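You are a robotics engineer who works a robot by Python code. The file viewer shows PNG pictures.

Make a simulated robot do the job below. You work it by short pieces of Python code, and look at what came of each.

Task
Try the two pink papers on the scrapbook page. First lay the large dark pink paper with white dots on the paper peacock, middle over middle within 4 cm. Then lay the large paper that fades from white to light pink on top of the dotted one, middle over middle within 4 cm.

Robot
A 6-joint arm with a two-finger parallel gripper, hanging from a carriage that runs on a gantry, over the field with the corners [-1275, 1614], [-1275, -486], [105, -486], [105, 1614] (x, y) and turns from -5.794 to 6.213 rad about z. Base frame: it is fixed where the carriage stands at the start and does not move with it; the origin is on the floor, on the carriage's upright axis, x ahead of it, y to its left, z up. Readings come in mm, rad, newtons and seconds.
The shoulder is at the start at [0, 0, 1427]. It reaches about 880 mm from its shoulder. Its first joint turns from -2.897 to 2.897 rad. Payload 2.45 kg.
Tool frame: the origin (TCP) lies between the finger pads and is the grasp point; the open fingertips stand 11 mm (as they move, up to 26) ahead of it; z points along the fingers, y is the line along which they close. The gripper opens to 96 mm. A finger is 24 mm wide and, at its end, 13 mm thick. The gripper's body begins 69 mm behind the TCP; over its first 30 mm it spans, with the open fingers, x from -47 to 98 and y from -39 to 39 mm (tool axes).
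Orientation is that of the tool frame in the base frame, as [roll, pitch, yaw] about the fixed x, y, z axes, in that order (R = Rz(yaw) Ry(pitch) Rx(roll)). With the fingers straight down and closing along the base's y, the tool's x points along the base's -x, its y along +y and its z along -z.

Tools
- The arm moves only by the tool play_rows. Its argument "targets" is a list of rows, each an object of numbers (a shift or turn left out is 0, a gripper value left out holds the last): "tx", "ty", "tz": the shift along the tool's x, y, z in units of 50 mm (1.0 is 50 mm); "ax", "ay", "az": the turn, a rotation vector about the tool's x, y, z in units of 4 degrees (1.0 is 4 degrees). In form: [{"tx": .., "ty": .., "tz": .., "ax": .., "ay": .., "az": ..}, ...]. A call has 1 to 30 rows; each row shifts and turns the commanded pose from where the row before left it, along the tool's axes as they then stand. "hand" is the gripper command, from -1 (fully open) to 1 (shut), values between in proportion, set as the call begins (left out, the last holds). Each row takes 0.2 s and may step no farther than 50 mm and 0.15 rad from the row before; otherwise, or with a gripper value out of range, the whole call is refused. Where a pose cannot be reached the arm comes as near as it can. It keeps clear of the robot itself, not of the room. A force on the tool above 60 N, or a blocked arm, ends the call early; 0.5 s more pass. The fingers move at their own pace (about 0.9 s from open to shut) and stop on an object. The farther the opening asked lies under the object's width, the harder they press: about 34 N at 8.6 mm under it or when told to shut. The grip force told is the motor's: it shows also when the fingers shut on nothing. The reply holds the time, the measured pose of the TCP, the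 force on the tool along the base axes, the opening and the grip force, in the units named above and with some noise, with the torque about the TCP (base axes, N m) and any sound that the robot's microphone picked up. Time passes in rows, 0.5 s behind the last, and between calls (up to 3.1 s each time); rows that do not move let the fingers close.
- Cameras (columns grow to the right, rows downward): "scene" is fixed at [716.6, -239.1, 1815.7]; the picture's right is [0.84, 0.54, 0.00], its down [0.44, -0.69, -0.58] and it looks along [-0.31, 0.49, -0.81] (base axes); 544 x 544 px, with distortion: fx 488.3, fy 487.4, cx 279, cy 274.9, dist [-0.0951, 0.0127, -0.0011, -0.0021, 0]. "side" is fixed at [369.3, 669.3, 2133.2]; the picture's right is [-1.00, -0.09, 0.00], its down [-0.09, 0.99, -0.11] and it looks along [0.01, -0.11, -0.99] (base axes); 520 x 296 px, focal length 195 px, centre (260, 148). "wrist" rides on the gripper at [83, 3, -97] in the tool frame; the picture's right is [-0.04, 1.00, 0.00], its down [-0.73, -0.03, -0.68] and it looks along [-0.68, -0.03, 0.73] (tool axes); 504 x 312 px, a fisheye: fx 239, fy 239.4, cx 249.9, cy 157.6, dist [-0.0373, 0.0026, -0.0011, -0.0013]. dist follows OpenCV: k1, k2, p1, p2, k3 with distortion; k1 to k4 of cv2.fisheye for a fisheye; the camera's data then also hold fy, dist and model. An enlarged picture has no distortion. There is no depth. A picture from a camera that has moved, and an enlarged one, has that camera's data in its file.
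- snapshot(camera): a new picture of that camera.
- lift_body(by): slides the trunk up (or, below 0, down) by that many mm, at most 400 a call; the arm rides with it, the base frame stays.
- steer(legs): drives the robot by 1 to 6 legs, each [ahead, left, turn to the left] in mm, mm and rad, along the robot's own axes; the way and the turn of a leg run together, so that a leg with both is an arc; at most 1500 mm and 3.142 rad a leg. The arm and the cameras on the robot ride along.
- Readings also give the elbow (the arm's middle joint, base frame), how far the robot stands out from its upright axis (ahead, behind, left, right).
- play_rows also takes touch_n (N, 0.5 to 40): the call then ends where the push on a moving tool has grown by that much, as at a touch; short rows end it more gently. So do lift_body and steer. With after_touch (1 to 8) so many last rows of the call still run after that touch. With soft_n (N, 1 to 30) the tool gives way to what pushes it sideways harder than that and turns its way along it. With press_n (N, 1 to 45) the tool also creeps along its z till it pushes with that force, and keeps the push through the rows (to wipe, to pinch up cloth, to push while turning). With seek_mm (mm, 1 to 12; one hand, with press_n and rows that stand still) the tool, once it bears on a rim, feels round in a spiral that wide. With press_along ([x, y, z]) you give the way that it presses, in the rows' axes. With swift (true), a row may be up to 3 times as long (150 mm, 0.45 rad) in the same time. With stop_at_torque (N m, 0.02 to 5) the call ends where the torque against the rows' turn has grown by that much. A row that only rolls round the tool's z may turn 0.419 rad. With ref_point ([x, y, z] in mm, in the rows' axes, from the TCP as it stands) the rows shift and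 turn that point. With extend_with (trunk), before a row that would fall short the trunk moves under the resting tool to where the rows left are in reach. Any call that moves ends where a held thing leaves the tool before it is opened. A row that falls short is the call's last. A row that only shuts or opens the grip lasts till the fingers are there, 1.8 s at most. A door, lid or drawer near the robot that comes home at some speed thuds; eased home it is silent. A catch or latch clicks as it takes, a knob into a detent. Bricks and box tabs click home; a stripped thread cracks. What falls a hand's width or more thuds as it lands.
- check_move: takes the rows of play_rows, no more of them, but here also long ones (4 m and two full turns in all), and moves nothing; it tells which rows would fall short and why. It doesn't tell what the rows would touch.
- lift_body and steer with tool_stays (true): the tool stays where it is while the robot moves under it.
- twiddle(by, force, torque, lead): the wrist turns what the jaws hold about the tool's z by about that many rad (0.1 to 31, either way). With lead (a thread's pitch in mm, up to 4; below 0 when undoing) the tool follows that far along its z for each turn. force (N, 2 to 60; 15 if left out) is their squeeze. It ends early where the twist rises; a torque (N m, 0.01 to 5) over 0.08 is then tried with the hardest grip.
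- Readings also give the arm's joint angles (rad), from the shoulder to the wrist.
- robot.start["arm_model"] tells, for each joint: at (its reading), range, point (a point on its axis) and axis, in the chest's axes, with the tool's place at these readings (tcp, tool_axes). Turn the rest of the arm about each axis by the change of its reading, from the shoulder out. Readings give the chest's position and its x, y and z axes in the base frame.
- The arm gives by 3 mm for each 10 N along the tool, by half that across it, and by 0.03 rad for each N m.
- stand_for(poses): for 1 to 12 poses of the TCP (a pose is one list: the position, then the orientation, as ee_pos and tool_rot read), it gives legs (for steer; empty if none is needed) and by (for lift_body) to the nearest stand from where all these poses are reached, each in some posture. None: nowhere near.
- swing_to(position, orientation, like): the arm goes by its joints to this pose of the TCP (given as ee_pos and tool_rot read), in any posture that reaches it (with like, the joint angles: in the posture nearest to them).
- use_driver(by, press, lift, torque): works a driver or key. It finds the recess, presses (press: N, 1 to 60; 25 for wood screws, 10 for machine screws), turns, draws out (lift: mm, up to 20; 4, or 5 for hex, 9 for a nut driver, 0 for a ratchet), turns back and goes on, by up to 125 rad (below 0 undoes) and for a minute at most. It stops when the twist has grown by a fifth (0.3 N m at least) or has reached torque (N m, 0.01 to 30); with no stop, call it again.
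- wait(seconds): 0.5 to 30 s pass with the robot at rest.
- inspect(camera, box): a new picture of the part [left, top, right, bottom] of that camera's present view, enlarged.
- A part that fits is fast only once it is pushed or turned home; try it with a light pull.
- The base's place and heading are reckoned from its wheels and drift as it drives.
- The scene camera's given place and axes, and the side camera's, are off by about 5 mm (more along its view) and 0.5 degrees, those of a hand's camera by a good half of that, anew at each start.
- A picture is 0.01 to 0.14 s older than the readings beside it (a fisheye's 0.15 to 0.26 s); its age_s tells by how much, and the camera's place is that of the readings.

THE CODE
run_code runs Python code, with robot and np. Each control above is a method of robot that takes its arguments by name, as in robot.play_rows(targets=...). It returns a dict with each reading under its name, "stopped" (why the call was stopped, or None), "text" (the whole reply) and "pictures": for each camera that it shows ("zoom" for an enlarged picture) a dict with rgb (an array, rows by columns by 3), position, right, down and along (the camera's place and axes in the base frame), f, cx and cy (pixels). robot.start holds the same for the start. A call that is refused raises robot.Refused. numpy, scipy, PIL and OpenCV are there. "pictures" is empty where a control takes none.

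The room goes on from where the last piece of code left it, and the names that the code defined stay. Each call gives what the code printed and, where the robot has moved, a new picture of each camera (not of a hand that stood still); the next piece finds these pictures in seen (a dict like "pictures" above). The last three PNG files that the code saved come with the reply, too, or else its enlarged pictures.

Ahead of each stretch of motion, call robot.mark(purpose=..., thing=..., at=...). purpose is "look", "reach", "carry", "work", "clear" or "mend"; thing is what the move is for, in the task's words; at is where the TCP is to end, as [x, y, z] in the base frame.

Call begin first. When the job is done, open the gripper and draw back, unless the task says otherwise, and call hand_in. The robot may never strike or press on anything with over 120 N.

Request:
begin()

```text
The code runs in /workdir/runs/start0.
time: 0.0
ee_pos: [235.1, 473.2, 1036.0]
tool_rot: [-3.141, -0.001, 3.142]
contact_force: [0.3, 1.1, -0.6]
ft_torque: [-0.03, 0.03, 0.01]
width: 96.0
grasp_force: 0.1
joint angles: [-1.108, 0.627, 0.0, 1.379, 0.0, -2.007, 1.108]
elbow: [105.5, 213.0, 1163.5]
trunk travel left (down, up): [-461.0, 141.0]
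robot x, y, heading: [2.3, 2.9, 0.0]
stands out: [324.0, 94.0, 542.0, 96.0]
chest position: [-0.0, 0.8, 1427.7]
chest axes: [[1.0, 0.0, 0.0], [0.0, 1.0, 0.0], [0.0, 0.0, 1.0]]
at 0 s; pictures: scene, wrist, side
```

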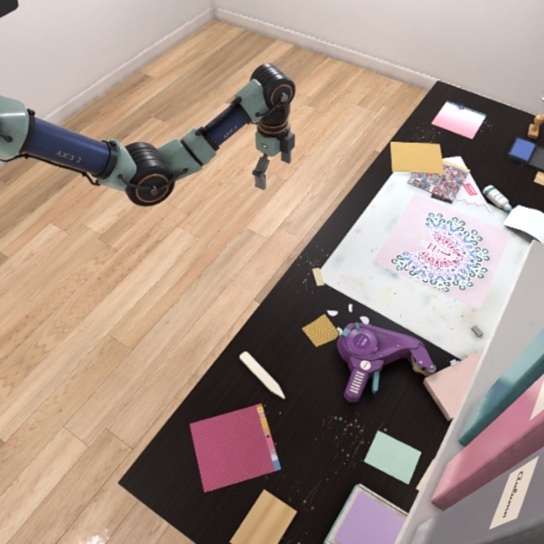

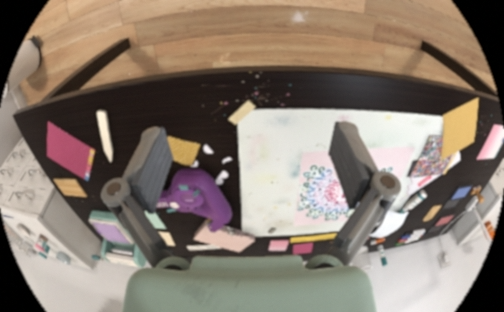

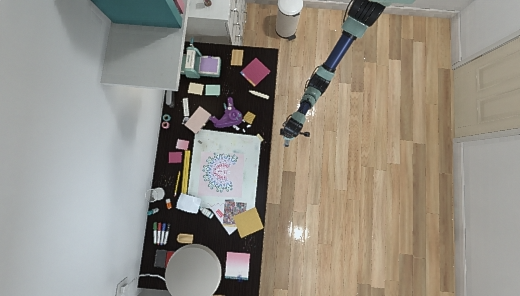

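```python
print(robot.start.keys())
for k,v in robot.start.items():
    if k!='pictures': print(k,v)
for c,p in robot.start['pictures'].items():
    print(c,{k:v for k,v in p.items() if k!='rgb'})
from PIL import Image
Z={}
def zoom(name,cam,box):
    r=robot.inspect(camera=cam,box=box)
    p=r['pictures']['zoom']
    Z[name]=p
    Image.fromarray(p['rgb']).save(name+'.png')
    print(name,p['rgb'].shape,{k:v for k,v in p.items() if k!='rgb'})
    return p
zoom('s_dot','scene',[170,385,300,515])
zoom('s_fade','scene',[415,80,505,170])
zoom('s_pea','scene',[360,170,520,330])
```

```text
dict_keys(['stopped', 'text', 'time', 'ee_pos', 'tool_rot', 'contact_force', 'ft_torque', 'width', 'grasp_force', 'joint angles', 'elbow', 'trunk travel left (down, up)', 'robot x, y, heading', 'stands out', 'chest position', 'chest axes', 'pictures', 'arm_model'])
stopped None
text time: 0.0
ee_pos: [235.1, 473.2, 1036.0]
tool_rot: [-3.141, -0.001, 3.142]
contact_force: [0.3, 1.1, -0.6]
ft_torque: [-0.03, 0.03, 0.01]
width: 96.0
grasp_force: 0.1
joint angles: [-1.108, 0.627, 0.0, 1.379, 0.0, -2.007, 1.108]
elbow: [105.5, 213.0, 1163.5]
trunk travel left (down, up): [-461.0, 141.0]
robot x, y, heading: [2.3, 2.9, 0.0]
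stands out: [324.0, 94.0, 542.0, 96.0]
chest position: [-0.0, 0.8, 1427.7]
chest axes: [[1.0, 0.0, 0.0], [0.0, 1.0, 0.0], [0.0, 0.0, 1.0]]
time 0.0
ee_pos [235.1, 473.2, 1036.0]
tool_rot [-3.141, -0.001, 3.142]
contact_force [0.3, 1.1, -0.6]
ft_torque [-0.03, 0.03, 0.01]
width 96.0
grasp_force 0.1
joint angles [-1.108, 0.627, 0.0, 1.379, 0.0, -2.007, 1.108]
elbow [105.5, 213.0, 1163.5]
trunk travel left (down, up) [-461.0, 141.0]
robot x, y, heading [2.3, 2.9, 0.0]
stands out [324.0, 94.0, 542.0, 96.0]
chest position [-0.0, 0.8, 1427.7]
chest axes [[1.0, 0.0, 0.0], [0.0, 1.0, 0.0], [0.0, 0.0, 1.0]]
arm_model {'at': [-1.10881, 0.62675, 0.0, 1.37951, 0.0, -2.00626, 1.10881], 'range': [[-2.86234, 2.86234], [-1.15192, 2.16421], [0.0, 0.0], [0.03491, 2.56563], [-2.86234, 2.86234], [-2.00713, 0.95993], [-3.00197, 3.00197]], 'point': [[0.0, 0.0, 100.9], [0.0, 0.0, 0.0], [27.8, 55.8, -86.0], [105.7, 212.3, -265.3], [151.9, 305.0, -257.3], [235.4, 472.8, -170.1], [235.5, 472.8, -240.1]], 'axis': [[0.0, 0.0, -1.0], [0.8951, -0.4458, 0.0], [0.0, 0.0, 0.0], [0.8951, -0.4458, 0.0], [0.4042, 0.8116, 0.4219], [0.8951, -0.4458, 0.0001], [0.0001, 0.0, -1.0]], 'slides': [False, False, False, False, False, False, False], 'tcp': [235.5, 472.8, -391.7], 'tool_axes': [[-1.0, 0.0, -0.0001], [0.0, 1.0, 0.0], [0.0001, 0.0, -1.0]]}
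scene {'position': array([ 716.6, -239.1, 1815.7]), 'right': array([0.8435, 0.5372, 0.    ]), 'down': array([ 0.4363, -0.6851, -0.5833]), 'along': array([-0.3133,  0.492 , -0.8122]), 'f': 488.3, 'cx': 279.0, 'cy': 274.9, 'fy': 487.4, 'dist': array([-0.0951,  0.0127, -0.0011, -0.0021,  0.    ]), 'model': 'radial', 'age_s': 0.051}
wrist {'position': array([ 153.4,  474.9, 1133.1]), 'right': array([ 4.060e-02,  9.992e-01, -1.000e-04]), 'down': array([ 0.7337, -0.0298,  0.6788]), 'along': array([ 0.6783, -0.0277, -0.7343]), 'f': 239.0, 'cx': 249.9, 'cy': 157.6, 'fy': 239.4, 'dist': array([-0.0373,  0.0026, -0.0011, -0.0013]), 'model': 'fisheye', 'age_s': 0.195}
side {'position': array([ 369.3,  669.3, 2133.2]), 'right': array([-0.9962, -0.0873,  0.    ]), 'down': array([-0.0868,  0.9905, -0.1067]), 'along': array([ 0.0093, -0.1063, -0.9943]), 'f': 194.9, 'cx': 260.0, 'cy': 148.0, 'age_s': 0.022}
s_dot (544, 544, 3) {'position': array([ 716.6, -239.1, 1815.7]), 'right': array([0.8435, 0.5372, 0.    ]), 'down': array([ 0.4363, -0.6851, -0.5833]), 'along': array([-0.3133,  0.492 , -0.8122]), 'f': 1941.7, 'cx': 450.9, 'cy': -441.3, 'age_s': 0.051}
s_fade (544, 544, 3) {'position': array([ 716.6, -239.1, 1815.7]), 'right': array([0.8435, 0.5372, 0.    ]), 'down': array([ 0.4363, -0.6851, -0.5833]), 'along': array([-0.3133,  0.492 , -0.8122]), 'f': 2728.2, 'cx': -770.3, 'cy': 1135.2, 'age_s': 0.051}
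s_pea (544, 544, 3) {'position': array([ 716.6, -239.1, 1815.7]), 'right': array([0.8435, 0.5372, 0.    ]), 'down': array([ 0.4363, -0.6851, -0.5833]), 'along': array([-0.3133,  0.492 , -0.8122]), 'f': 1586.9, 'cx': -264.4, 'cy': 355.2, 'age_s': 0.051}
at 0 s; pictures: s_dot.png, s_fade.png, s_pea.png
```

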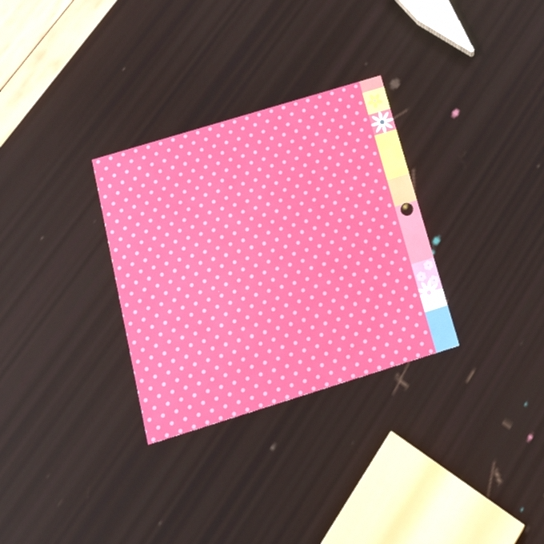

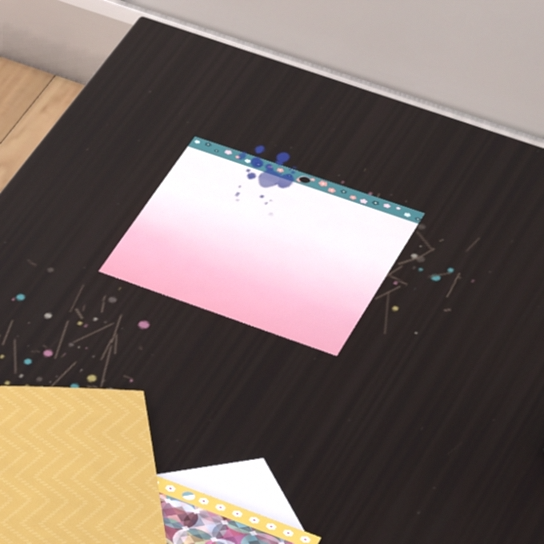

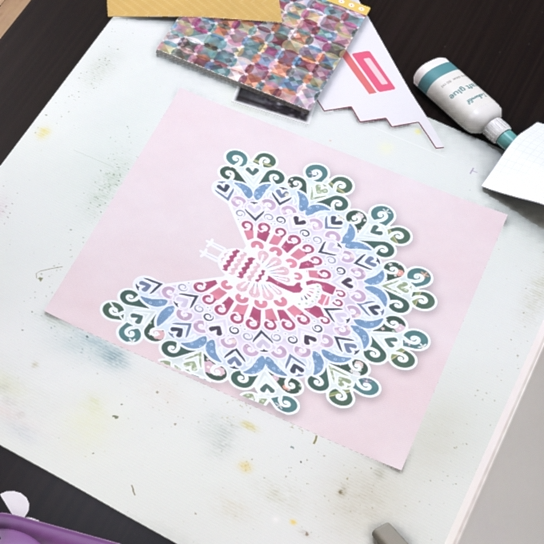

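```python
zoom('t_dot','side',[225,40,290,105])
zoom('t_fade','side',[205,230,270,295])
zoom('t_pea','side',[180,130,270,220])
```

```text
t_dot (296, 520, 3) {'position': array([ 369.3,  669.3, 2133.2]), 'right': array([-0.9962, -0.0873,  0.    ]), 'down': array([-0.0868,  0.9905, -0.1067]), 'along': array([ 0.0093, -0.1063, -0.9943]), 'f': 887.6, 'cx': 271.4, 'cy': 491.8, 'age_s': 0.022}
t_fade (296, 520, 3) {'position': array([ 369.3,  669.3, 2133.2]), 'right': array([-0.9962, -0.0873,  0.    ]), 'down': array([-0.0868,  0.9905, -0.1067]), 'along': array([ 0.0093, -0.1063, -0.9943]), 'f': 887.6, 'cx': 362.5, 'cy': -373.4, 'age_s': 0.022}
t_pea (296, 520, 3) {'position': array([ 369.3,  669.3, 2133.2]), 'right': array([-0.9962, -0.0873,  0.    ]), 'down': array([-0.0868,  0.9905, -0.1067]), 'along': array([ 0.0093, -0.1063, -0.9943]), 'f': 641.1, 'cx': 375.1, 'cy': 59.2, 'age_s': 0.022}
at 0 s; pictures: t_dot.png, t_fade.png, t_pea.png
```

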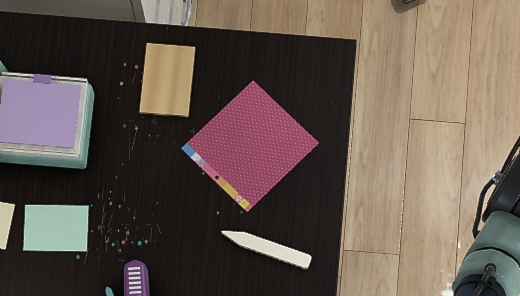

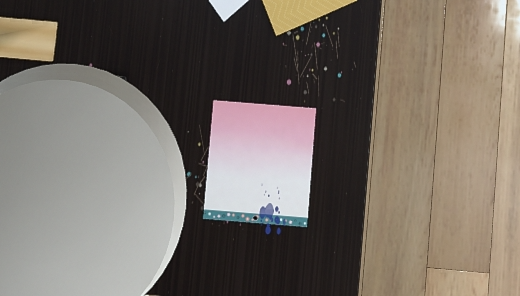

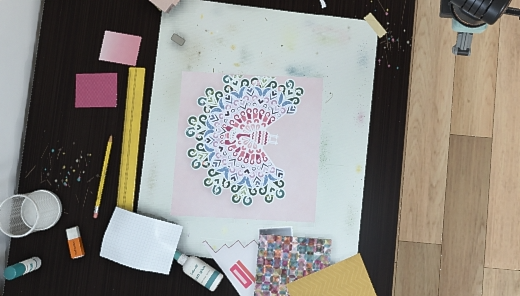

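```python
zoom('t_all1','side',[130,30,300,170])
zoom('t_all2','side',[125,156,295,296])
zoom('s_all','scene',[300,60,544,304])
```

```text
t_all1 (296, 520, 3) {'position': array([ 369.3,  669.3, 2133.2]), 'right': array([-0.9962, -0.0873,  0.    ]), 'down': array([-0.0868,  0.9905, -0.1067]), 'along': array([ 0.0093, -0.1063, -0.9943]), 'f': 412.1, 'cx': 355.1, 'cy': 249.5, 'age_s': 0.022}
t_all2 (296, 520, 3) {'position': array([ 369.3,  669.3, 2133.2]), 'right': array([-0.9962, -0.0873,  0.    ]), 'down': array([-0.0868,  0.9905, -0.1067]), 'along': array([ 0.0093, -0.1063, -0.9943]), 'f': 412.1, 'cx': 365.7, 'cy': -16.9, 'age_s': 0.022}
s_all (544, 544, 3) {'position': array([ 716.6, -239.1, 1815.7]), 'right': array([0.8435, 0.5372, 0.    ]), 'down': array([ 0.4363, -0.6851, -0.5833]), 'along': array([-0.3133,  0.492 , -0.8122]), 'f': 1028.5, 'cx': -44.4, 'cy': 478.1, 'age_s': 0.051}
at 0 s; pictures: t_all1.png, t_all2.png, s_all.png
```

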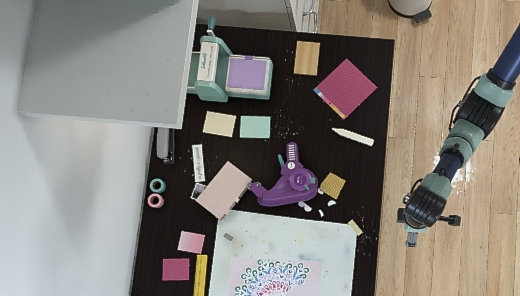

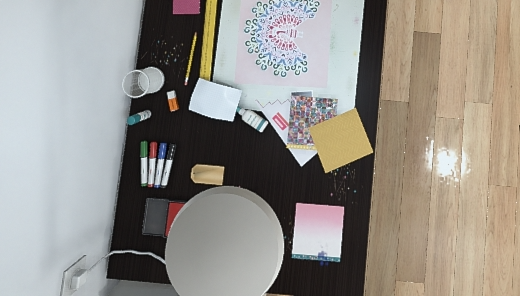

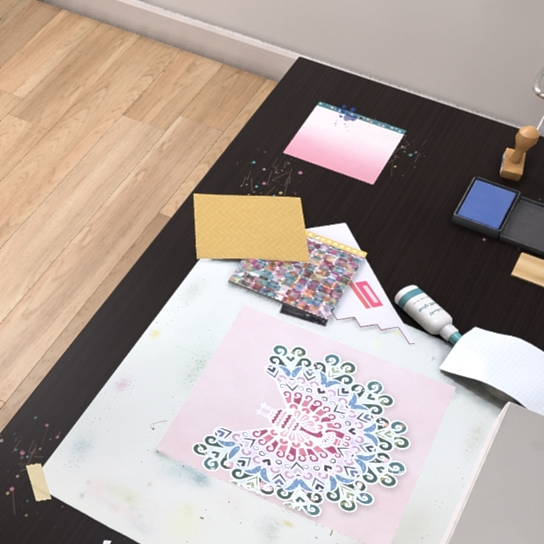

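```python
import cv2
np.set_printoptions(precision=1,suppress=True)
def ray(p,uv):
    u,v=uv
    if 'dist' in p:
        K=np.array([[p['f'],0,p['cx']],[0,p.get('fy',p['f']),p['cy']],[0,0,1]])
        pt=np.array([[[u,v]]],float)
        if p['model']=='fisheye': x,y=cv2.fisheye.undistortPoints(pt,K,np.array(p['dist']))[0,0]
        else: x,y=cv2.undistortPoints(pt,K,np.array(p['dist']))[0,0]
    else:
        x=(u-p['cx'])/p['f'];y=(v-p['cy'])/p['f']
    d=x*np.array(p['right'])+y*np.array(p['down'])+np.array(p['along'])
    return np.array(p['position']),d/np.linalg.norm(d)
def tri(*obs):
    A=np.zeros((3,3));b=np.zeros(3);R=[]
    for p,uv in obs:
        o,d=ray(p,uv);M=np.eye(3)-np.outer(d,d);A+=M;b+=M@o;R.append((o,M))
    x=np.linalg.solve(A,b)
    return x,[round(float(np.linalg.norm(M@(x-o))),1) for o,M in R]
def onz(p,uv,z):
    o,d=ray(p,uv);return o+d*(z-o[2])/d[2]
pairs=[('s_dot',(92,160),'t_dot',(319,143)),('s_dot',(381,75.5),'t_dot',(248,212)),('s_dot',(459,346),'t_dot',(181,148)),('s_dot',(148,444.5),'t_dot',(253,80.5)),
('s_fade',(99,271),'t_fade',(316,108.5)),('s_fade',(194.5,137),'t_fade',(307.5,227.5)),('s_fade',(425,213),'t_fade',(203,219)),('s_fade',(338,356),'t_fade',(213.5,100)),
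('s_pea',(46,311),'t_pea',(323,75)),('s_pea',(402,470),'t_pea',(181,71)),('s_pea',(506,213),'t_pea',(172,216)),('s_pea',(178,90),'t_pea',(316,222))]
for a,ua,b,ub in pairs: print(a,tri((Z[a],ua),(Z[b],ub)))
```

```text
s_dot (array([358.3, -48.9, 762. ]), [3.9, 3.9])
s_dot (array([463.7,  76.2, 759.6]), [4.8, 4.8])
s_dot (array([580.1, -22.4, 760.6]), [3.0, 3.0])
s_dot (array([ 473.7, -146.8,  762.3]), [2.9, 2.9])
s_fade (array([ 398.1, 1244.2,  754.8]), [10.5, 10.5])
s_fade (array([ 396.1, 1411.1,  752.3]), [11.5, 11.5])
s_fade (array([ 548.9, 1413.2,  751.6]), [10.9, 10.9])
s_fade (array([ 550.4, 1246.3,  752.9]), [10.4, 10.4])
s_pea (array([497.7, 569.4, 767.4]), [8.1, 8.1])
s_pea (array([801.4, 585.4, 758.1]), [5.1, 5.1])
s_pea (array([788.2, 892.7, 754.9]), [8.6, 8.6])
s_pea (array([484.4, 878.8, 755.6]), [8.8, 8.8])
at 0 s; pictures: none, as the robot has not moved
```

```python
zoom('w_dot','wrist',[10,100,130,200])
zoom('w_fade','wrist',[440,90,504,180])
zoom('w_mid','wrist',[180,60,440,250])
```

```text
w_dot (504, 504, 3) {'position': array([ 153.4,  474.9, 1133.1]), 'right': array([ 0.,  1., -0.]), 'down': array([ 0.7, -0. ,  0.7]), 'along': array([ 0.7, -0. , -0.7]), 'f': 398.8, 'cx': 725.1, 'cy': 276.2, 'age_s': 0.195}
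w_fade (504, 504, 3) {'position': array([ 153.4,  474.9, 1133.1]), 'right': array([ 0.,  1., -0.]), 'down': array([ 0.7, -0. ,  0.7]), 'along': array([ 0.7, -0. , -0.7]), 'f': 117.5, 'cx': 251.8, 'cy': 251.8, 'age_s': 0.195}
w_mid (504, 504, 3) {'position': array([ 153.4,  474.9, 1133.1]), 'right': array([ 0.,  1., -0.]), 'down': array([ 0.7, -0. ,  0.7]), 'along': array([ 0.7, -0. , -0.7]), 'f': 336.4, 'cx': 108.6, 'cy': 258.3, 'age_s': 0.195}
at 0 s; pictures: w_dot.png, w_fade.png, w_mid.png
```

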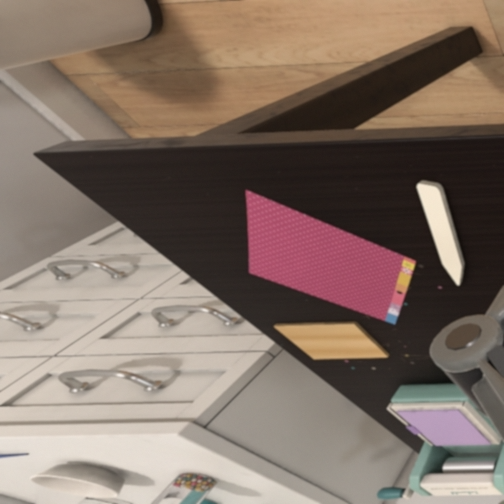

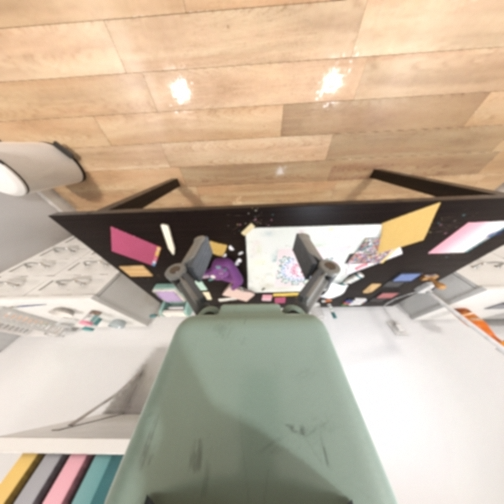

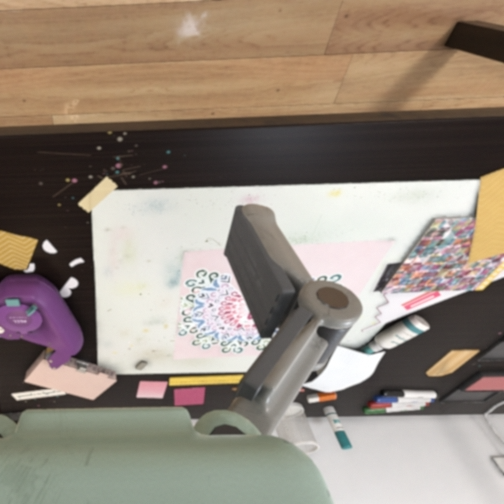

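```python
zoom('s_corner','scene',[100,400,244,544])
zoom('s_grip','scene',[225,100,325,200])
zoom('s_lamp','scene',[444,60,544,200])
```

```text
s_corner (544, 544, 3) {'position': array([ 716.6, -239.1, 1815.7]), 'right': array([0.8, 0.5, 0. ]), 'down': array([ 0.4, -0.7, -0.6]), 'along': array([-0.3,  0.5, -0.8]), 'f': 1708.6, 'cx': 659.5, 'cy': -442.0, 'age_s': 0.051}
s_grip (544, 544, 3) {'position': array([ 716.6, -239.1, 1815.7]), 'right': array([0.8, 0.5, 0. ]), 'down': array([ 0.4, -0.7, -0.6]), 'along': array([-0.3,  0.5, -0.8]), 'f': 2599.4, 'cx': 292.7, 'cy': 944.2, 'age_s': 0.051}
s_lamp (544, 544, 3) {'position': array([ 716.6, -239.1, 1815.7]), 'right': array([0.8, 0.5, 0. ]), 'down': array([ 0.4, -0.7, -0.6]), 'along': array([-0.3,  0.5, -0.8]), 'f': 1770.4, 'cx': -536.5, 'cy': 819.7, 'age_s': 0.051}
at 0 s; pictures: s_corner.png, s_grip.png, s_lamp.png
```

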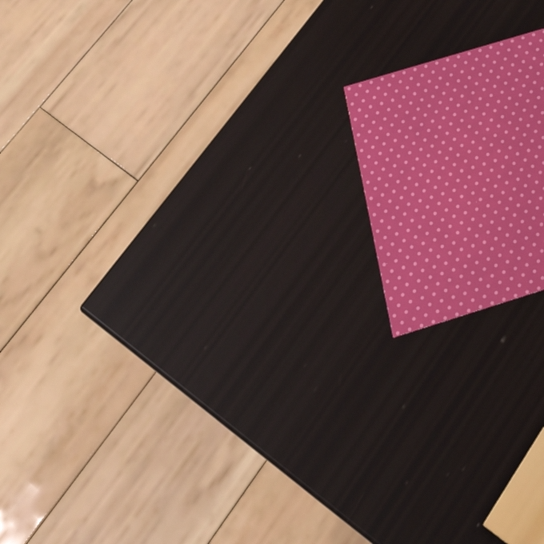

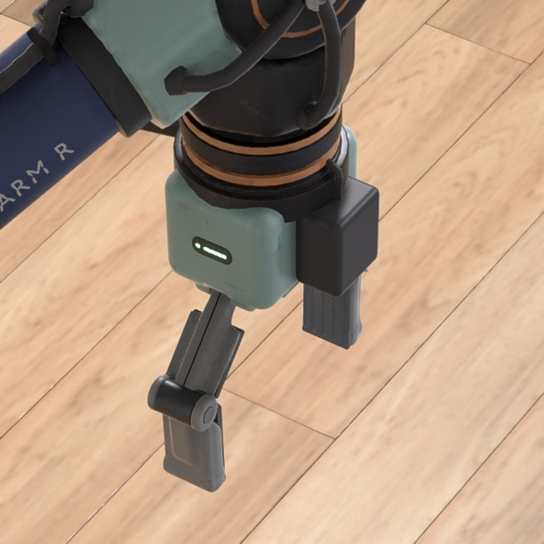

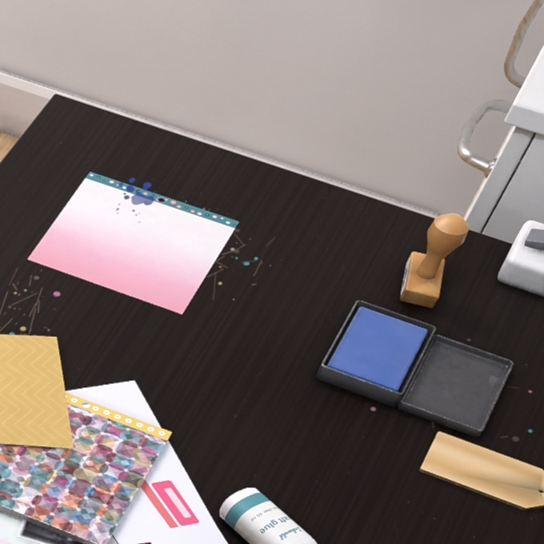

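```python
from scipy.spatial.transform import Rotation as Rot, Slerp
from scipy.optimize import least_squares
np.set_printoptions(precision=2,suppress=True)
OBS={
'dA':[('s_dot',(92,160)),('t_dot',(319,143)),('w_dot',(246,190))],
'dB':[('s_dot',(381,75.5)),('t_dot',(248,212)),('w_dot',(416,261))],
'dC':[('s_dot',(459,346)),('t_dot',(181,148)),('w_dot',(395.5,324.5))],
'dD':[('s_dot',(148,444.5)),('t_dot',(253,80.5)),('w_dot',(249,272))],
'fA':[('s_fade',(99,271)),('t_fade',(316,108.5)),('w_fade',(428,252))],
'fB':[('s_fade',(194.5,137)),('t_fade',(307.5,227.5))],
'fC':[('s_fade',(425,213)),('t_fade',(203,219))],
'fD':[('s_fade',(338,356)),('t_fade',(213.5,100))],
'pA':[('s_pea',(46,311)),('t_pea',(323,75)),('w_mid',(183,250))],
'pB':[('s_pea',(402,470)),('t_pea',(181,71)),('w_mid',(175,359))],
'pC':[('s_pea',(506,213)),('t_pea',(172,216))],
'pD':[('s_pea',(178,90)),('t_pea',(316,222)),('w_mid',(393,239))],
'c0':[('s_corner',(81,309)),('t_dot',(355.5,39.5)),('w_dot',(34,154))],
}
OBS['fA']=OBS['fA'][:2]
def proj(p,X,corr=None):
    R=np.array([p['right'],p['down'],p['along']]);o=np.array(p['position'],float)
    if corr is not None:
        R=R@Rot.from_rotvec(corr[3:]).as_matrix().T;o=o+corr[:3]
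    c=R@(np.asarray(X)-o)
    return np.array([p['cx']+p['f']*c[0]/c[2],p['cy']+p['f']*c[1]/c[2]])
names=list(OBS)
def res(x):
    C={'s':x[0:6],'t':x[6:12],'w':x[12:18]};z=x[18];r=[]
    for i,n in enumerate(names):
        X=[x[19+2*i],x[20+2*i],z+(3 if n[0]=='p' else 0)]
        for im,uv in OBS[n]: r+=list((proj(Z[im],X,C[im[0]])-uv)/(2.0 if n[0]=='p' else 0.8))
    for k,s in (('s',1),('t',1),('w',.6)):
        r+=list(C[k][:3]/(5*s))+list(C[k][3:]/(0.007*s))
    return np.array(r)
x0=np.r_[np.zeros(18),757,np.concatenate([onz(Z[OBS[n][0][0]],OBS[n][0][1],757)[:2] for n in names])]
s=least_squares(res,x0,x_scale='jac');x=s.x
cov=np.linalg.inv(s.jac.T@s.jac)
print('cost',s.cost,'z',x[18],cov[18,18]**.5)
CORR={'s':x[0:6],'t':x[6:12],'w':x[12:18]}
for k in CORR: print(k,CORR[k][:3],np.degrees(CORR[k][3:]))
P={n:x[19+2*i:21+2*i] for i,n in enumerate(names)}
for n in P: print(n,P[n])
def fix(p,k):
    q=dict(p);c=CORR[k];M=Rot.from_rotvec(c[3:]).as_matrix()
    q['position']=np.array(p['position'])+c[:3]
    for a in('right','down','along'): q[a]=M@np.array(p[a])
    return q
ZT=x[18]
print('far corner',onz(fix(Z['s_fade'],'s'),(140,16),ZT), onz(fix(Z['s_fade'],'s'),(0,194),ZT), onz(fix(Z['s_corner'],'s'),(324,0),ZT))
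AM=robot.start['arm_model']
def fk(q,allp=False):
    R=np.eye(3);t=np.zeros(3);pts=[]
    for i in range(7):
        a=np.array(AM['axis'][i]);p=np.array(AM['point'][i])
        pts.append(R@p+t)
        if np.linalg.norm(a)<.5: continue
        Ri=Rot.from_rotvec(a/np.linalg.norm(a)*(q[i]-AM['at'][i])).as_matrix()
        t=t+R@(p-Ri@p);R=R@Ri
    T=R@np.array(AM['tcp'])+t;Rt=R@np.array(AM['tool_axes']).T
    return (T,Rt,pts) if allp else (T,Rt)
IDX=[0,1,3,4,5,6];LO=np.array([AM['range'][i][0] for i in IDX]);HI=np.array([AM['range'][i][1] for i in IDX])
def ik(p,R,chest,q0):
    def f(v):
        q=np.zeros(7);q[IDX]=v;T,Rt=fk(q)
        return np.r_[T+chest-p,200*Rot.from_matrix(Rt@R.T).as_rotvec()]
    s=least_squares(f,np.clip(np.array(q0)[IDX],LO+1e-4,HI-1e-4),bounds=(LO,HI))
    q=np.zeros(7);q[IDX]=s.x;return q,np.linalg.norm(s.fun)
def RT(pitch,yaw=0):
    # fingers point 'pitch' degrees under the horizontal toward +x, jaws close in the upright plane; then yawed about base z
    a=np.radians(pitch);z=np.array([np.cos(a),0,-np.sin(a)]);xx=np.array([0,-1.,0]);y=np.cross(z,xx)
    return Rot.from_euler('z',yaw,degrees=True).as_matrix()@np.array([xx,y,z]).T
for chest in ([60,-385,1227],[30,-360,1227],[0,-335,1227]):
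    q=np.array(robot.start['joint angles']);print(chest)
    for p,R in [([480,-45,800],RT(90,-40)),([480,-45,775],RT(90,-40)),([350,-35,775],RT(90)),([330,-35,820],RT(80)),([280,-35,820],RT(55)),([230,-35,790],RT(25)),([220,-35,757],RT(0)),([265,-35,757],RT(0)),([265,-35,900],RT(0)),([450,-35,880],RT(5)),([580,-35,800],RT(15)),([580,-35,790],RT(45)),([520,-35,830],RT(60))]:
        q,e=ik(np.array(p,float),R,np.array(chest,float),q);print(p,q,round(e,1),fk(q,True)[2][3]+chest)
```

```text
cost 11.004785515046853 z 752.6058301525658 4.373195588145037
s [-0.33 -2.78 -1.37] [-0.04  0.17  0.45]
t [ 0.98  2.04 -1.46] [ 0.03 -0.04 -0.22]
w [-0.24  0.27  1.02] [-0.05  0.25 -0.02]
dA [354.02 -52.38]
dB [460.57  74.07]
dC [576.95 -24.53]
dD [ 470.05 -150.48]
fA [ 392.07 1243.72]
fB [ 390.19 1408.21]
fC [ 542.55 1409.99]
fD [ 544.6  1244.62]
pA [492.42 573.59]
pB [796.21 585.58]
pC [783.22 890.97]
pD [479.98 875.6 ]
c0 [ 307.82 -236.68]
far corner [ 308.44 1518.73  752.61] [ 308.82 1283.51  752.61] [307.27 -14.95 752.61]
[60, -385, 1227]
[480, -45, 800] [-0.68  0.64  0.    1.24  0.   -1.88 -0.19] 0.0 [ 246.24 -234.19  963.94]
[480, -45, 775] [-0.68  0.62  0.    1.18  0.   -1.81 -0.19] 0.0 [ 243.6  -236.32  960.89]
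[350, -35, 775] [-0.88  0.37  0.    1.61  0.   -1.98 -0.69] 0.0 [ 162.65 -261.05  909.62]
[330, -35, 820] [-0.99  0.3   0.    1.84 -0.16 -2.01 -0.67] 8.0 [ 136.62 -268.89  899.47]
[280, -35, 820] [-1.31  0.13  0.    1.97 -0.62 -1.86 -0.51] 0.0 [  80.71 -306.83  880.46]
[230, -35, 790] [-1.66  0.02  0.    1.7  -1.15 -1.71 -0.1 ] 0.0 [  55.99 -339.87  874.05]
[220, -35, 757] [-1.75  0.11  0.    1.17 -1.52 -1.74  0.3 ] 0.0 [  47.04 -311.58  879.05]
[265, -35, 757] [-1.62  0.09  0.    1.19 -1.56 -1.62  0.29] 0.0 [  56.69 -316.    877.92]
[265, -35, 900] [-1.62  0.02  0.    1.75 -1.58 -1.62 -0.2 ] 0.0 [  57.82 -339.76  874.05]
[450, -35, 880] [-1.12  0.13  0.    1.62 -1.39 -1.15 -0.24] 0.0 [  96.16 -310.15  881.  ]
[580, -35, 800] [-0.85  0.37  0.    1.14 -1.27 -0.86 -0.15] 0.0 [ 167.51 -261.96  910.88]
[580, -35, 790] [-0.77  0.49  0.    1.25 -0.56 -1.18 -0.74] 0.0 [ 203.02 -247.16  931.75]
[520, -35, 830] [-0.79  0.5   0.    1.48 -0.36 -1.59 -0.86] 0.0 [ 202.1  -242.51  933.52]
[30, -360, 1227]
[480, -45, 800] [-0.61  0.67  0.    1.19  0.   -1.86 -0.26] 0.0 [ 232.56 -218.16  971.11]
[480, -45, 775] [-0.61  0.65  0.    1.13  0.   -1.78 -0.26] 0.0 [ 230.19 -219.82  968.35]
[350, -35, 775] [-0.79  0.37  0.    1.6   0.   -1.98 -0.78] 0.0 [ 143.84 -244.32  910.32]
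[330, -35, 820] [-0.89  0.3   0.    1.85 -0.15 -2.01 -0.75] 6.2 [ 116.68 -252.08  899.18]
[280, -35, 820] [-1.21  0.09  0.    2.02 -0.59 -1.82 -0.59] 0.0 [  53.82 -296.9   877.6 ]
[230, -35, 790] [-1.57 -0.05  0.    1.78 -1.14 -1.64 -0.14] 0.0 [  29.92 -340.97  871.66]
[220, -35, 757] [-1.67  0.02  0.    1.28 -1.54 -1.66  0.27] 0.0 [  25.76 -316.72  873.82]
[265, -35, 757] [-1.53  0.02  0.    1.28 -1.58 -1.53  0.27] 0.0 [  31.71 -317.87  873.66]
[265, -35, 900] [-1.53 -0.05  0.    1.83 -1.56 -1.53 -0.21] 0.0 [  30.81 -339.63  871.74]
[450, -35, 880] [-1.02  0.11  0.    1.64 -1.36 -1.05 -0.27] 0.0 [  69.52 -295.47  879.29]
[580, -35, 800] [-0.77  0.38  0.    1.13 -1.26 -0.78 -0.18] 0.0 [ 149.44 -244.41  912.36]
[580, -35, 790] [-0.69  0.51  0.    1.22 -0.52 -1.13 -0.8 ] 0.0 [ 187.39 -229.89  935.58]
[520, -35, 830] [-0.71  0.51  0.    1.46 -0.33 -1.56 -0.93] 0.0 [ 185.92 -226.31  936.41]
[0, -335, 1227]
[480, -45, 800] [-0.54  0.71  0.    1.12  0.   -1.82 -0.33] 0.0 [ 220.19 -201.92  981.16]
[480, -45, 775] [-0.54  0.7   0.    1.05  0.   -1.75 -0.33] 0.0 [ 218.33 -203.04  978.91]
[350, -35, 775] [-0.71  0.38  0.    1.58  0.   -1.97 -0.86] 0.0 [ 126.42 -226.59  912.53]
[330, -35, 820] [-0.8   0.31  0.    1.84 -0.14 -2.01 -0.84] 3.7 [  98.44 -233.57  900.43]
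[280, -35, 820] [-1.1   0.06  0.    2.05 -0.55 -1.77 -0.68] 0.0 [  26.08 -283.76  875.83]
[230, -35, 790] [-1.47 -0.12  0.    1.85 -1.12 -1.55 -0.19] 0.0 [  -0.47 -339.51  871.18]
[220, -35, 757] [-1.58 -0.06  0.    1.36 -1.57 -1.58  0.26] 0.0 [  -0.12 -318.98  871.51]
[265, -35, 757] [-1.43 -0.05  0.    1.35 -1.61 -1.43  0.27] 0.0 [   2.72 -315.99  871.67]
[265, -35, 900] [-1.43 -0.11  0.    1.89 -1.54 -1.43 -0.22] 0.0 [  -0.28 -336.69  871.16]
[450, -35, 880] [-0.92  0.1   0.    1.66 -1.33 -0.95 -0.3 ] 0.0 [  43.74 -277.72  878.53]
[580, -35, 800] [-0.69  0.4   0.    1.09 -1.25 -0.7  -0.2 ] 0.0 [ 133.5  -225.52  915.84]
[580, -35, 790] [-0.62  0.54  0.    1.17 -0.48 -1.07 -0.86] 0.0 [ 173.49 -212.    941.69]
[520, -35, 830] [-0.63  0.54  0.    1.42 -0.3  -1.52 -0.99] 0.0 [ 170.95 -209.61  941.2 ]
at 0 s; pictures: none, as the robot has not moved
```

```python
LAST=robot.start
def show(r):
    global LAST
    LAST=r
    print({k:r.get(k) for k in ('stopped','time','ee_pos','tool_rot','contact_force','ft_torque','width','grasp_force','joint angles','robot x, y, heading','chest position')})
    if 'sound' in r['text'] or r.get('stopped'): print(r['text'])
    return r
robot.mark(purpose='reach',thing='large dark pink paper with white dots',at=[478,-49,775])
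show(robot.steer(legs=[[28,-388,0]]))
zoom('w1','wrist',[90,40,290,230])
show(robot.lift_body(by=-200))
zoom('w2','wrist',[40,70,260,290])
```

```text
{'stopped': None, 'time': 2.5, 'ee_pos': [263.3, 85.5, 1035.8], 'tool_rot': [-3.141, -0.001, -3.14], 'contact_force': [-0.7, -0.1, -0.6], 'ft_torque': [0.01, -0.02, -0.01], 'width': 96.0, 'grasp_force': 0.0, 'joint angles': [-1.108, 0.627, 0.0, 1.381, 0.0, -2.005, 1.108], 'robot x, y, heading': [24.7, -386.6, 0.002], 'chest position': [26.5, -388.1, 1427.5]}
w1 (504, 504, 3) {'position': array([ 181. ,   87. , 1132.9]), 'right': array([ 0.04,  1.  , -0.  ]), 'down': array([ 0.73, -0.03,  0.68]), 'along': array([ 0.68, -0.03, -0.73]), 'f': 454.3, 'cx': 418.9, 'cy': 318.6, 'age_s': 0.179}
{'stopped': None, 'time': 5.6, 'ee_pos': [263.0, 85.5, 836.8], 'tool_rot': [-3.141, -0.001, -3.14], 'contact_force': [0.2, 0.1, 0.5], 'ft_torque': [-0.01, 0.01, 0.03], 'width': 96.0, 'grasp_force': 0.1, 'joint angles': [-1.108, 0.627, 0.0, 1.382, 0.0, -2.009, 1.108], 'robot x, y, heading': [24.7, -387.1, 0.002], 'chest position': [26.9, -388.2, 1226.7]}
w2 (504, 504, 3) {'position': array([181. ,  86.7, 934.3]), 'right': array([0.04, 1.  , 0.  ]), 'down': array([ 0.73, -0.03,  0.68]), 'along': array([ 0.68, -0.03, -0.73]), 'f': 304.3, 'cx': 489.2, 'cy': 186.3, 'age_s': 0.189}
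at 6 s; pictures: scene, wrist, side, w1.png, w2.png
```

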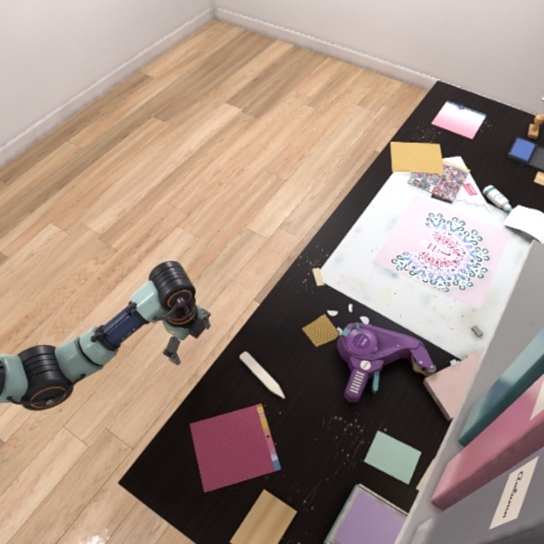

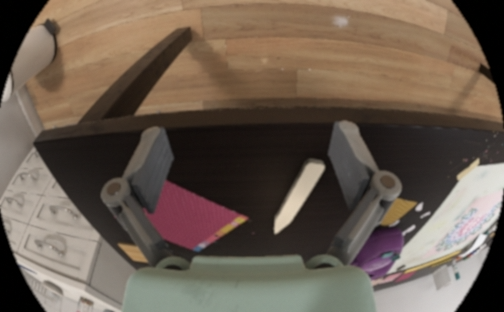

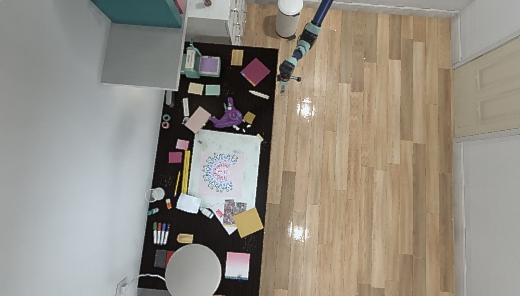

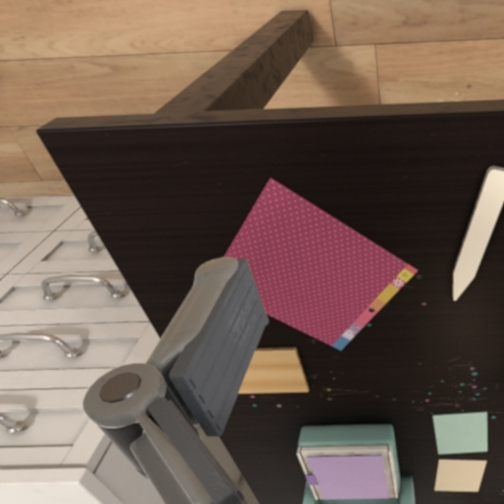

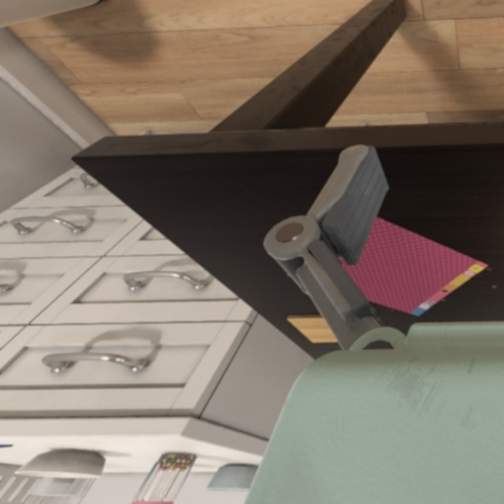

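```python
for im,pts in (('w1',{'dA':(270.5,178),'dB':(417,270),'dC':(340,350.5),'c0':(37,131)}),('w2',{'dB':(488,266),'dC':(416,317),'c0':(72,158)})):
    for n,uv in pts.items(): print(im,n,onz(fix(Z[im],'w'),uv,ZT),onz(Z[im],uv,ZT),P[n])
for a,b in (((417,270),(488,266)),((340,350.5),(416,317)),((37,131),(72,158))):
    print(tri((fix(Z['w1'],'w'),a),(fix(Z['w2'],'w'),b)))
def onx(p,uv,x):
    o,d=ray(p,uv);return o+d*(x-o[0])/d[0]
print('underside',onx(fix(Z['w2'],'w'),(106,137),308),onx(fix(Z['w2'],'w'),(72,158),308))
def pose(r=None):
    r=r or LAST
    return np.array(r['ee_pos'],float),Rot.from_euler('xyz',r['tool_rot']).as_matrix()
def rows_of(poses,start=None):
    p,R=start or pose();rows=[]
    for p2,R2 in poses:
        t=R.T@(np.array(p2,float)-p)/50;a=np.degrees(Rot.from_matrix(R.T@R2).as_rotvec())/4
        rows.append(dict(tx=float(t[0]),ty=float(t[1]),tz=float(t[2]),ax=float(a[0]),ay=float(a[1]),az=float(a[2])))
        p,R=np.array(p2,float),R2
    return rows
from scipy.interpolate import PchipInterpolator
def path(ways,start=None,step=35,dang=0.12,n=None):
    W=[start or pose()]+[(np.array(p,float),R) for p,R in ways]
    s=[0]
    for (p,R),(p2,R2) in zip(W,W[1:]):
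        s.append(s[-1]+max(np.linalg.norm(p2-p)/step,Rot.from_matrix(R.T@R2).magnitude()/dang,1e-3))
    s=np.array(s);n=n or int(np.ceil(s[-1]))
    u=np.linspace(0,s[-1],n+1)[1:]
    ps=PchipInterpolator(s,np.array([w[0] for w in W]))(u)
    Rs=Slerp(s,Rot.from_matrix([w[1] for w in W]))(np.clip(u,0,s[-1])).as_matrix()
    return list(zip(ps,Rs))
cd=np.mean([P[k] for k in ('dA','dB','dC','dD')],0);print(cd)
ang=np.degrees(np.arctan2(*(P['dD']-P['dA']+P['dC']-P['dB'])[::-1]));print(ang)
pp=cd+16*np.array([np.cos(np.radians(ang)),np.sin(np.radians(ang))]);print(pp)
pl=path([([380,5,825],RT(90,-62)),([pp[0],pp[1],790],RT(90,ang))])
print(len(pl));print(robot.check_move(targets=rows_of(pl+[([pp[0],pp[1],773],RT(90,ang))]+path([([360,-38,773],RT(90,0))],start=(np.r_[pp,773],RT(90,ang)))))['text'])
```

```text
w1 dA [355.51 -52.11 752.61] [357.3  -51.81 752.61] [354.02 -52.38]
w1 dB [461.38  73.4  752.61] [463.44  73.6  752.61] [460.57  74.07]
w1 dC [578.55 -25.47 752.61] [581.15 -25.4  752.61] [576.95 -24.53]
w1 c0 [ 307.14 -234.38  752.61] [ 308.92 -233.6   752.61] [ 307.82 -236.68]
w2 dB [463.93  74.63 752.61] [465.3   74.63 752.61] [460.57  74.07]
w2 dC [582.28 -27.14 752.61] [584.77 -27.48 752.61] [576.95 -24.53]
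w2 c0 [ 306.98 -231.08  752.61] [ 307.61 -229.79  752.61] [ 307.82 -236.68]
(array([459.13,  74.17, 755.69]), [0.7, 0.7])
(array([574.95, -24.75, 755.98]), [0.3, 0.3])
(array([ 308.71, -236.91,  749.37]), [0.5, 0.5])
underside [ 308.   -234.49  722.54] [ 308.   -233.64  751.13]
[465.4  -38.33]
-40.24255405302912
[477.61 -48.67]
8
every row is in reach
at 6 s; pictures: scene, wrist, side
```

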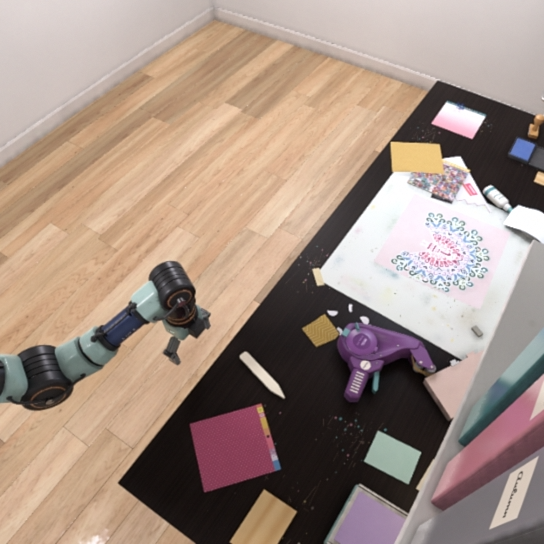

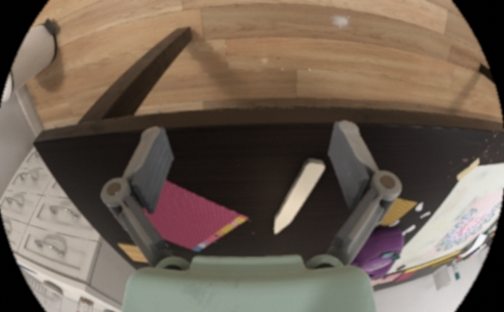

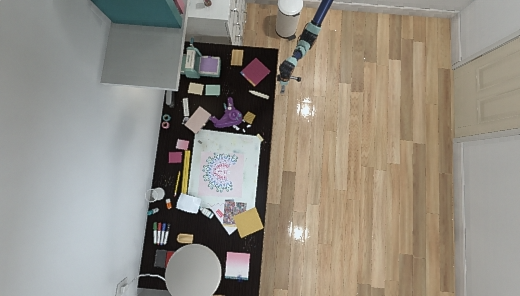

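```python
def hand_of(w): return 1-2*w/96
show(robot.play_rows(targets=rows_of(pl),hand=hand_of(56)))
show(robot.play_rows(targets=rows_of(path([([pp[0],pp[1],766],RT(90,ang))],n=10)),touch_n=3))
```

```text
{'stopped': None, 'time': 8.4, 'ee_pos': [475.9, -47.4, 789.3], 'tool_rot': [3.14, 0.002, -2.274], 'contact_force': [1.1, 0.2, -0.1], 'ft_torque': [-0.03, 0.02, 0.0], 'width': 55.9, 'grasp_force': 0.1, 'joint angles': [-0.648, 0.707, 0.0, 1.079, 0.0, -1.784, -0.22], 'robot x, y, heading': [24.7, -387.1, 0.002], 'chest position': [27.0, -388.1, 1226.7]}
{'stopped': "stopped in row 8: the force on the tool changed by as much as was asked; the commanded pose now lies on the row's line, as far along as the tool got", 'time': 10.5, 'ee_pos': [478.9, -48.3, 774.3], 'tool_rot': [3.14, 0.002, -2.274], 'contact_force': [0.0, -0.1, 1.0], 'ft_torque': [0.01, 0.03, 0.0], 'width': 55.9, 'grasp_force': 0.0, 'joint angles': [-0.644, 0.709, 0.0, 1.028, 0.0, -1.733, -0.223], 'robot x, y, heading': [24.7, -387.1, 0.002], 'chest position': [26.9, -388.2, 1226.6]}
time: 10.5
ee_pos: [478.9, -48.3, 774.3]
tool_rot: [3.14, 0.002, -2.274]
contact_force: [0.0, -0.1, 1.0]
ft_torque: [0.01, 0.03, 0.0]
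width: 55.9
grasp_force: 0.0
joint angles: [-0.644, 0.709, 0.0, 1.028, 0.0, -1.733, -0.223]
elbow: [235.0, -235.0, 984.2]
joints allow a turn about the tool's z of: [3.142, -2.793]
trunk travel left (down, up): [-261.0, 341.0]
robot x, y, heading: [24.7, -387.1, 0.002]
stands out: [504.0, 97.0, 391.0, 96.0]
chest position: [26.9, -388.2, 1226.6]
chest axes: [[1.0, 0.001, 0.0], [-0.001, 1.0, 0.0], [0.0, 0.0, 1.0]]
stopped in row 8: the force on the tool changed by as much as was asked; the commanded pose now lies on the row's line, as far along as the tool got
at 11 s; pictures: scene, wrist, side
```

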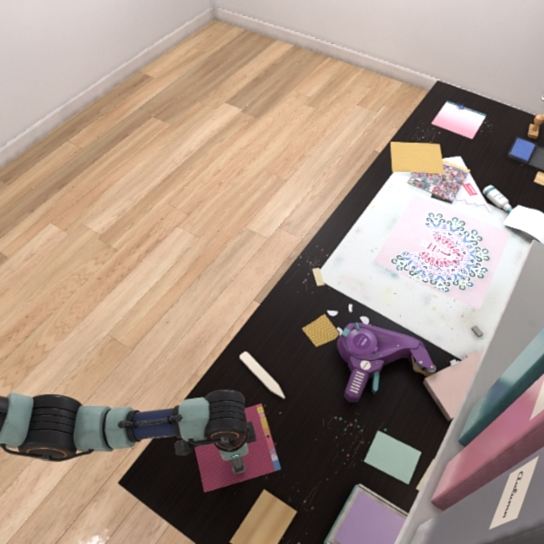

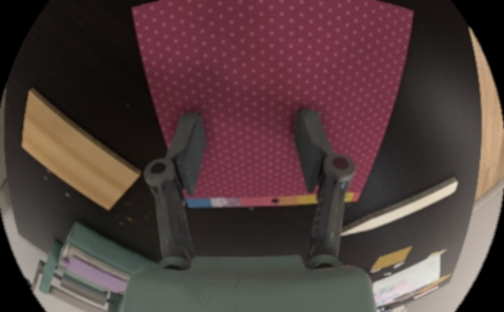

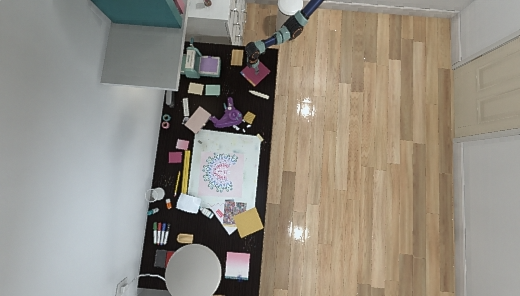

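```python
robot.mark(purpose='work',thing='large dark pink paper with white dots',at=[361,-42,774])
p0,R0=pose();R0=RT(90,ang)
pl=[(p0,R0)]*2+path([([385,-43,p0[2]],RT(90,0))],start=(p0,R0),n=12)
show(robot.play_rows(targets=rows_of(pl,start=(p0,R0)),press_n=5))
zoom('s1','scene',[120,340,290,510])
```

```text
{'stopped': None, 'time': 13.8, 'ee_pos': [384.5, -42.6, 773.9], 'tool_rot': [-3.134, 0.004, -1.573], 'contact_force': [1.2, -0.1, 5.6], 'ft_torque': [-0.03, -0.03, -0.02], 'width': 56.4, 'grasp_force': 1.5, 'joint angles': [-0.77, 0.482, 0.0, 1.422, -0.003, -1.897, -0.801], 'robot x, y, heading': [24.7, -387.1, 0.002], 'chest position': [27.4, -388.0, 1226.7]}
s1 (544, 544, 3) {'position': array([ 716.6, -239.1, 1815.7]), 'right': array([0.84, 0.54, 0.  ]), 'down': array([ 0.44, -0.69, -0.58]), 'along': array([-0.31,  0.49, -0.81]), 'f': 1490.2, 'cx': 504.5, 'cy': -199.6, 'age_s': 0.04}
at 14 s; pictures: scene, wrist, side, s1.png
```

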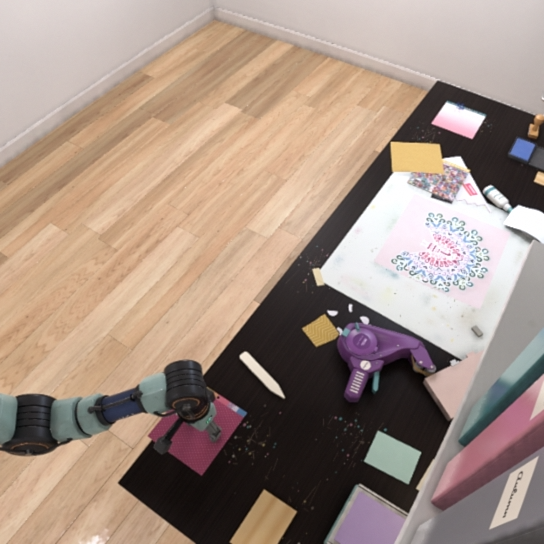

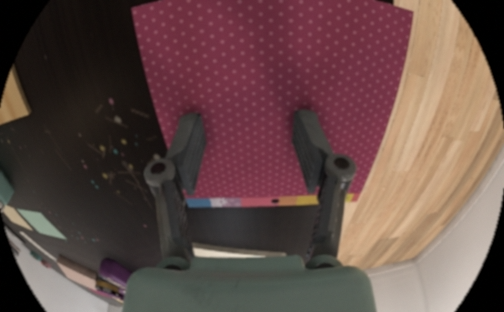

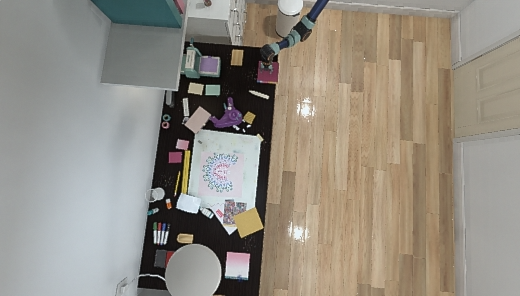

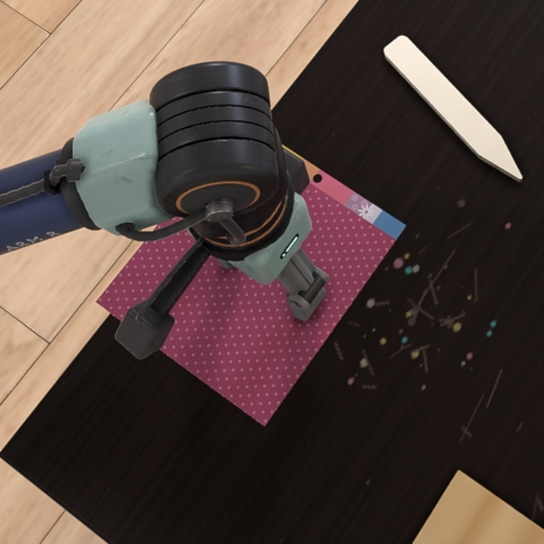

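```python
S=fix(Z['s1'],'s')
for uv in ((96,301),(264.5,426.5),(407,224),(111,312),(0,456)): print(onz(S,uv,ZT))
w=seen['wrist']
for uv in ((132,8),(413,12),(394,3),(358,200),(187,207)): print(onz(fix(w,'w'),uv,ZT),onz(w,uv,ZT))
ov=onz(S,(111,312),ZT)[0]-onz(S,(96,301),ZT)[0];print('overhang',ov)
d=float(np.clip(42-ov,15,27))
p0=pose()[0];R0=RT(90,0)
pl=path([(p0+[-d,0,0],R0)],start=(p0,R0),n=4)
show(robot.play_rows(targets=rows_of(pl,start=(p0,R0)),press_n=4))
zoom('s2','scene',[110,340,280,510])
zoom('t2','side',[240,45,300,100])
```

```text
[ 292.52 -125.2   752.61]
[ 444.97 -126.6   752.61]
[445.26  39.89 752.61]
[ 306.62 -125.24  752.61]
[ 308.3  -237.22  752.61]
[ 442.9  -122.21  752.61] [ 443.28 -122.36  752.61]
[ 290.67 -121.67  752.61] [ 292.49 -121.91  752.61]
[ 304.92 -123.66  752.61] [ 306.53 -123.87  752.61]
[289.65  42.2  752.61] [291.3   40.25 752.61]
[445.31  43.5  752.61] [445.69  42.56 752.61]
overhang 14.09632028851371
{'stopped': None, 'time': 15.0, 'ee_pos': [358.3, -41.4, 774.6], 'tool_rot': [-3.136, 0.004, -1.571], 'contact_force': [1.3, 0.3, 4.8], 'ft_torque': [0.01, 0.0, 0.01], 'width': 56.4, 'grasp_force': 0.2, 'joint angles': [-0.808, 0.428, 0.0, 1.511, -0.002, -1.934, -0.761], 'robot x, y, heading': [24.7, -387.1, 0.002], 'chest position': [27.2, -388.0, 1226.7]}
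s2 (544, 544, 3) {'position': array([ 716.6, -239.1, 1815.7]), 'right': array([0.84, 0.54, 0.  ]), 'down': array([ 0.44, -0.69, -0.58]), 'along': array([-0.31,  0.49, -0.81]), 'f': 1487.2, 'cx': 535.7, 'cy': -199.2, 'age_s': 0.04}
t2 (296, 520, 3) {'position': array([ 369.3,  669.3, 2133.2]), 'right': array([-1.  , -0.09,  0.  ]), 'down': array([-0.09,  0.99, -0.11]), 'along': array([ 0.01, -0.11, -0.99]), 'f': 1049.0, 'cx': 206.2, 'cy': 554.3, 'age_s': 0.044}
at 15 s; pictures: scene, wrist, side, s2.png, t2.png
```

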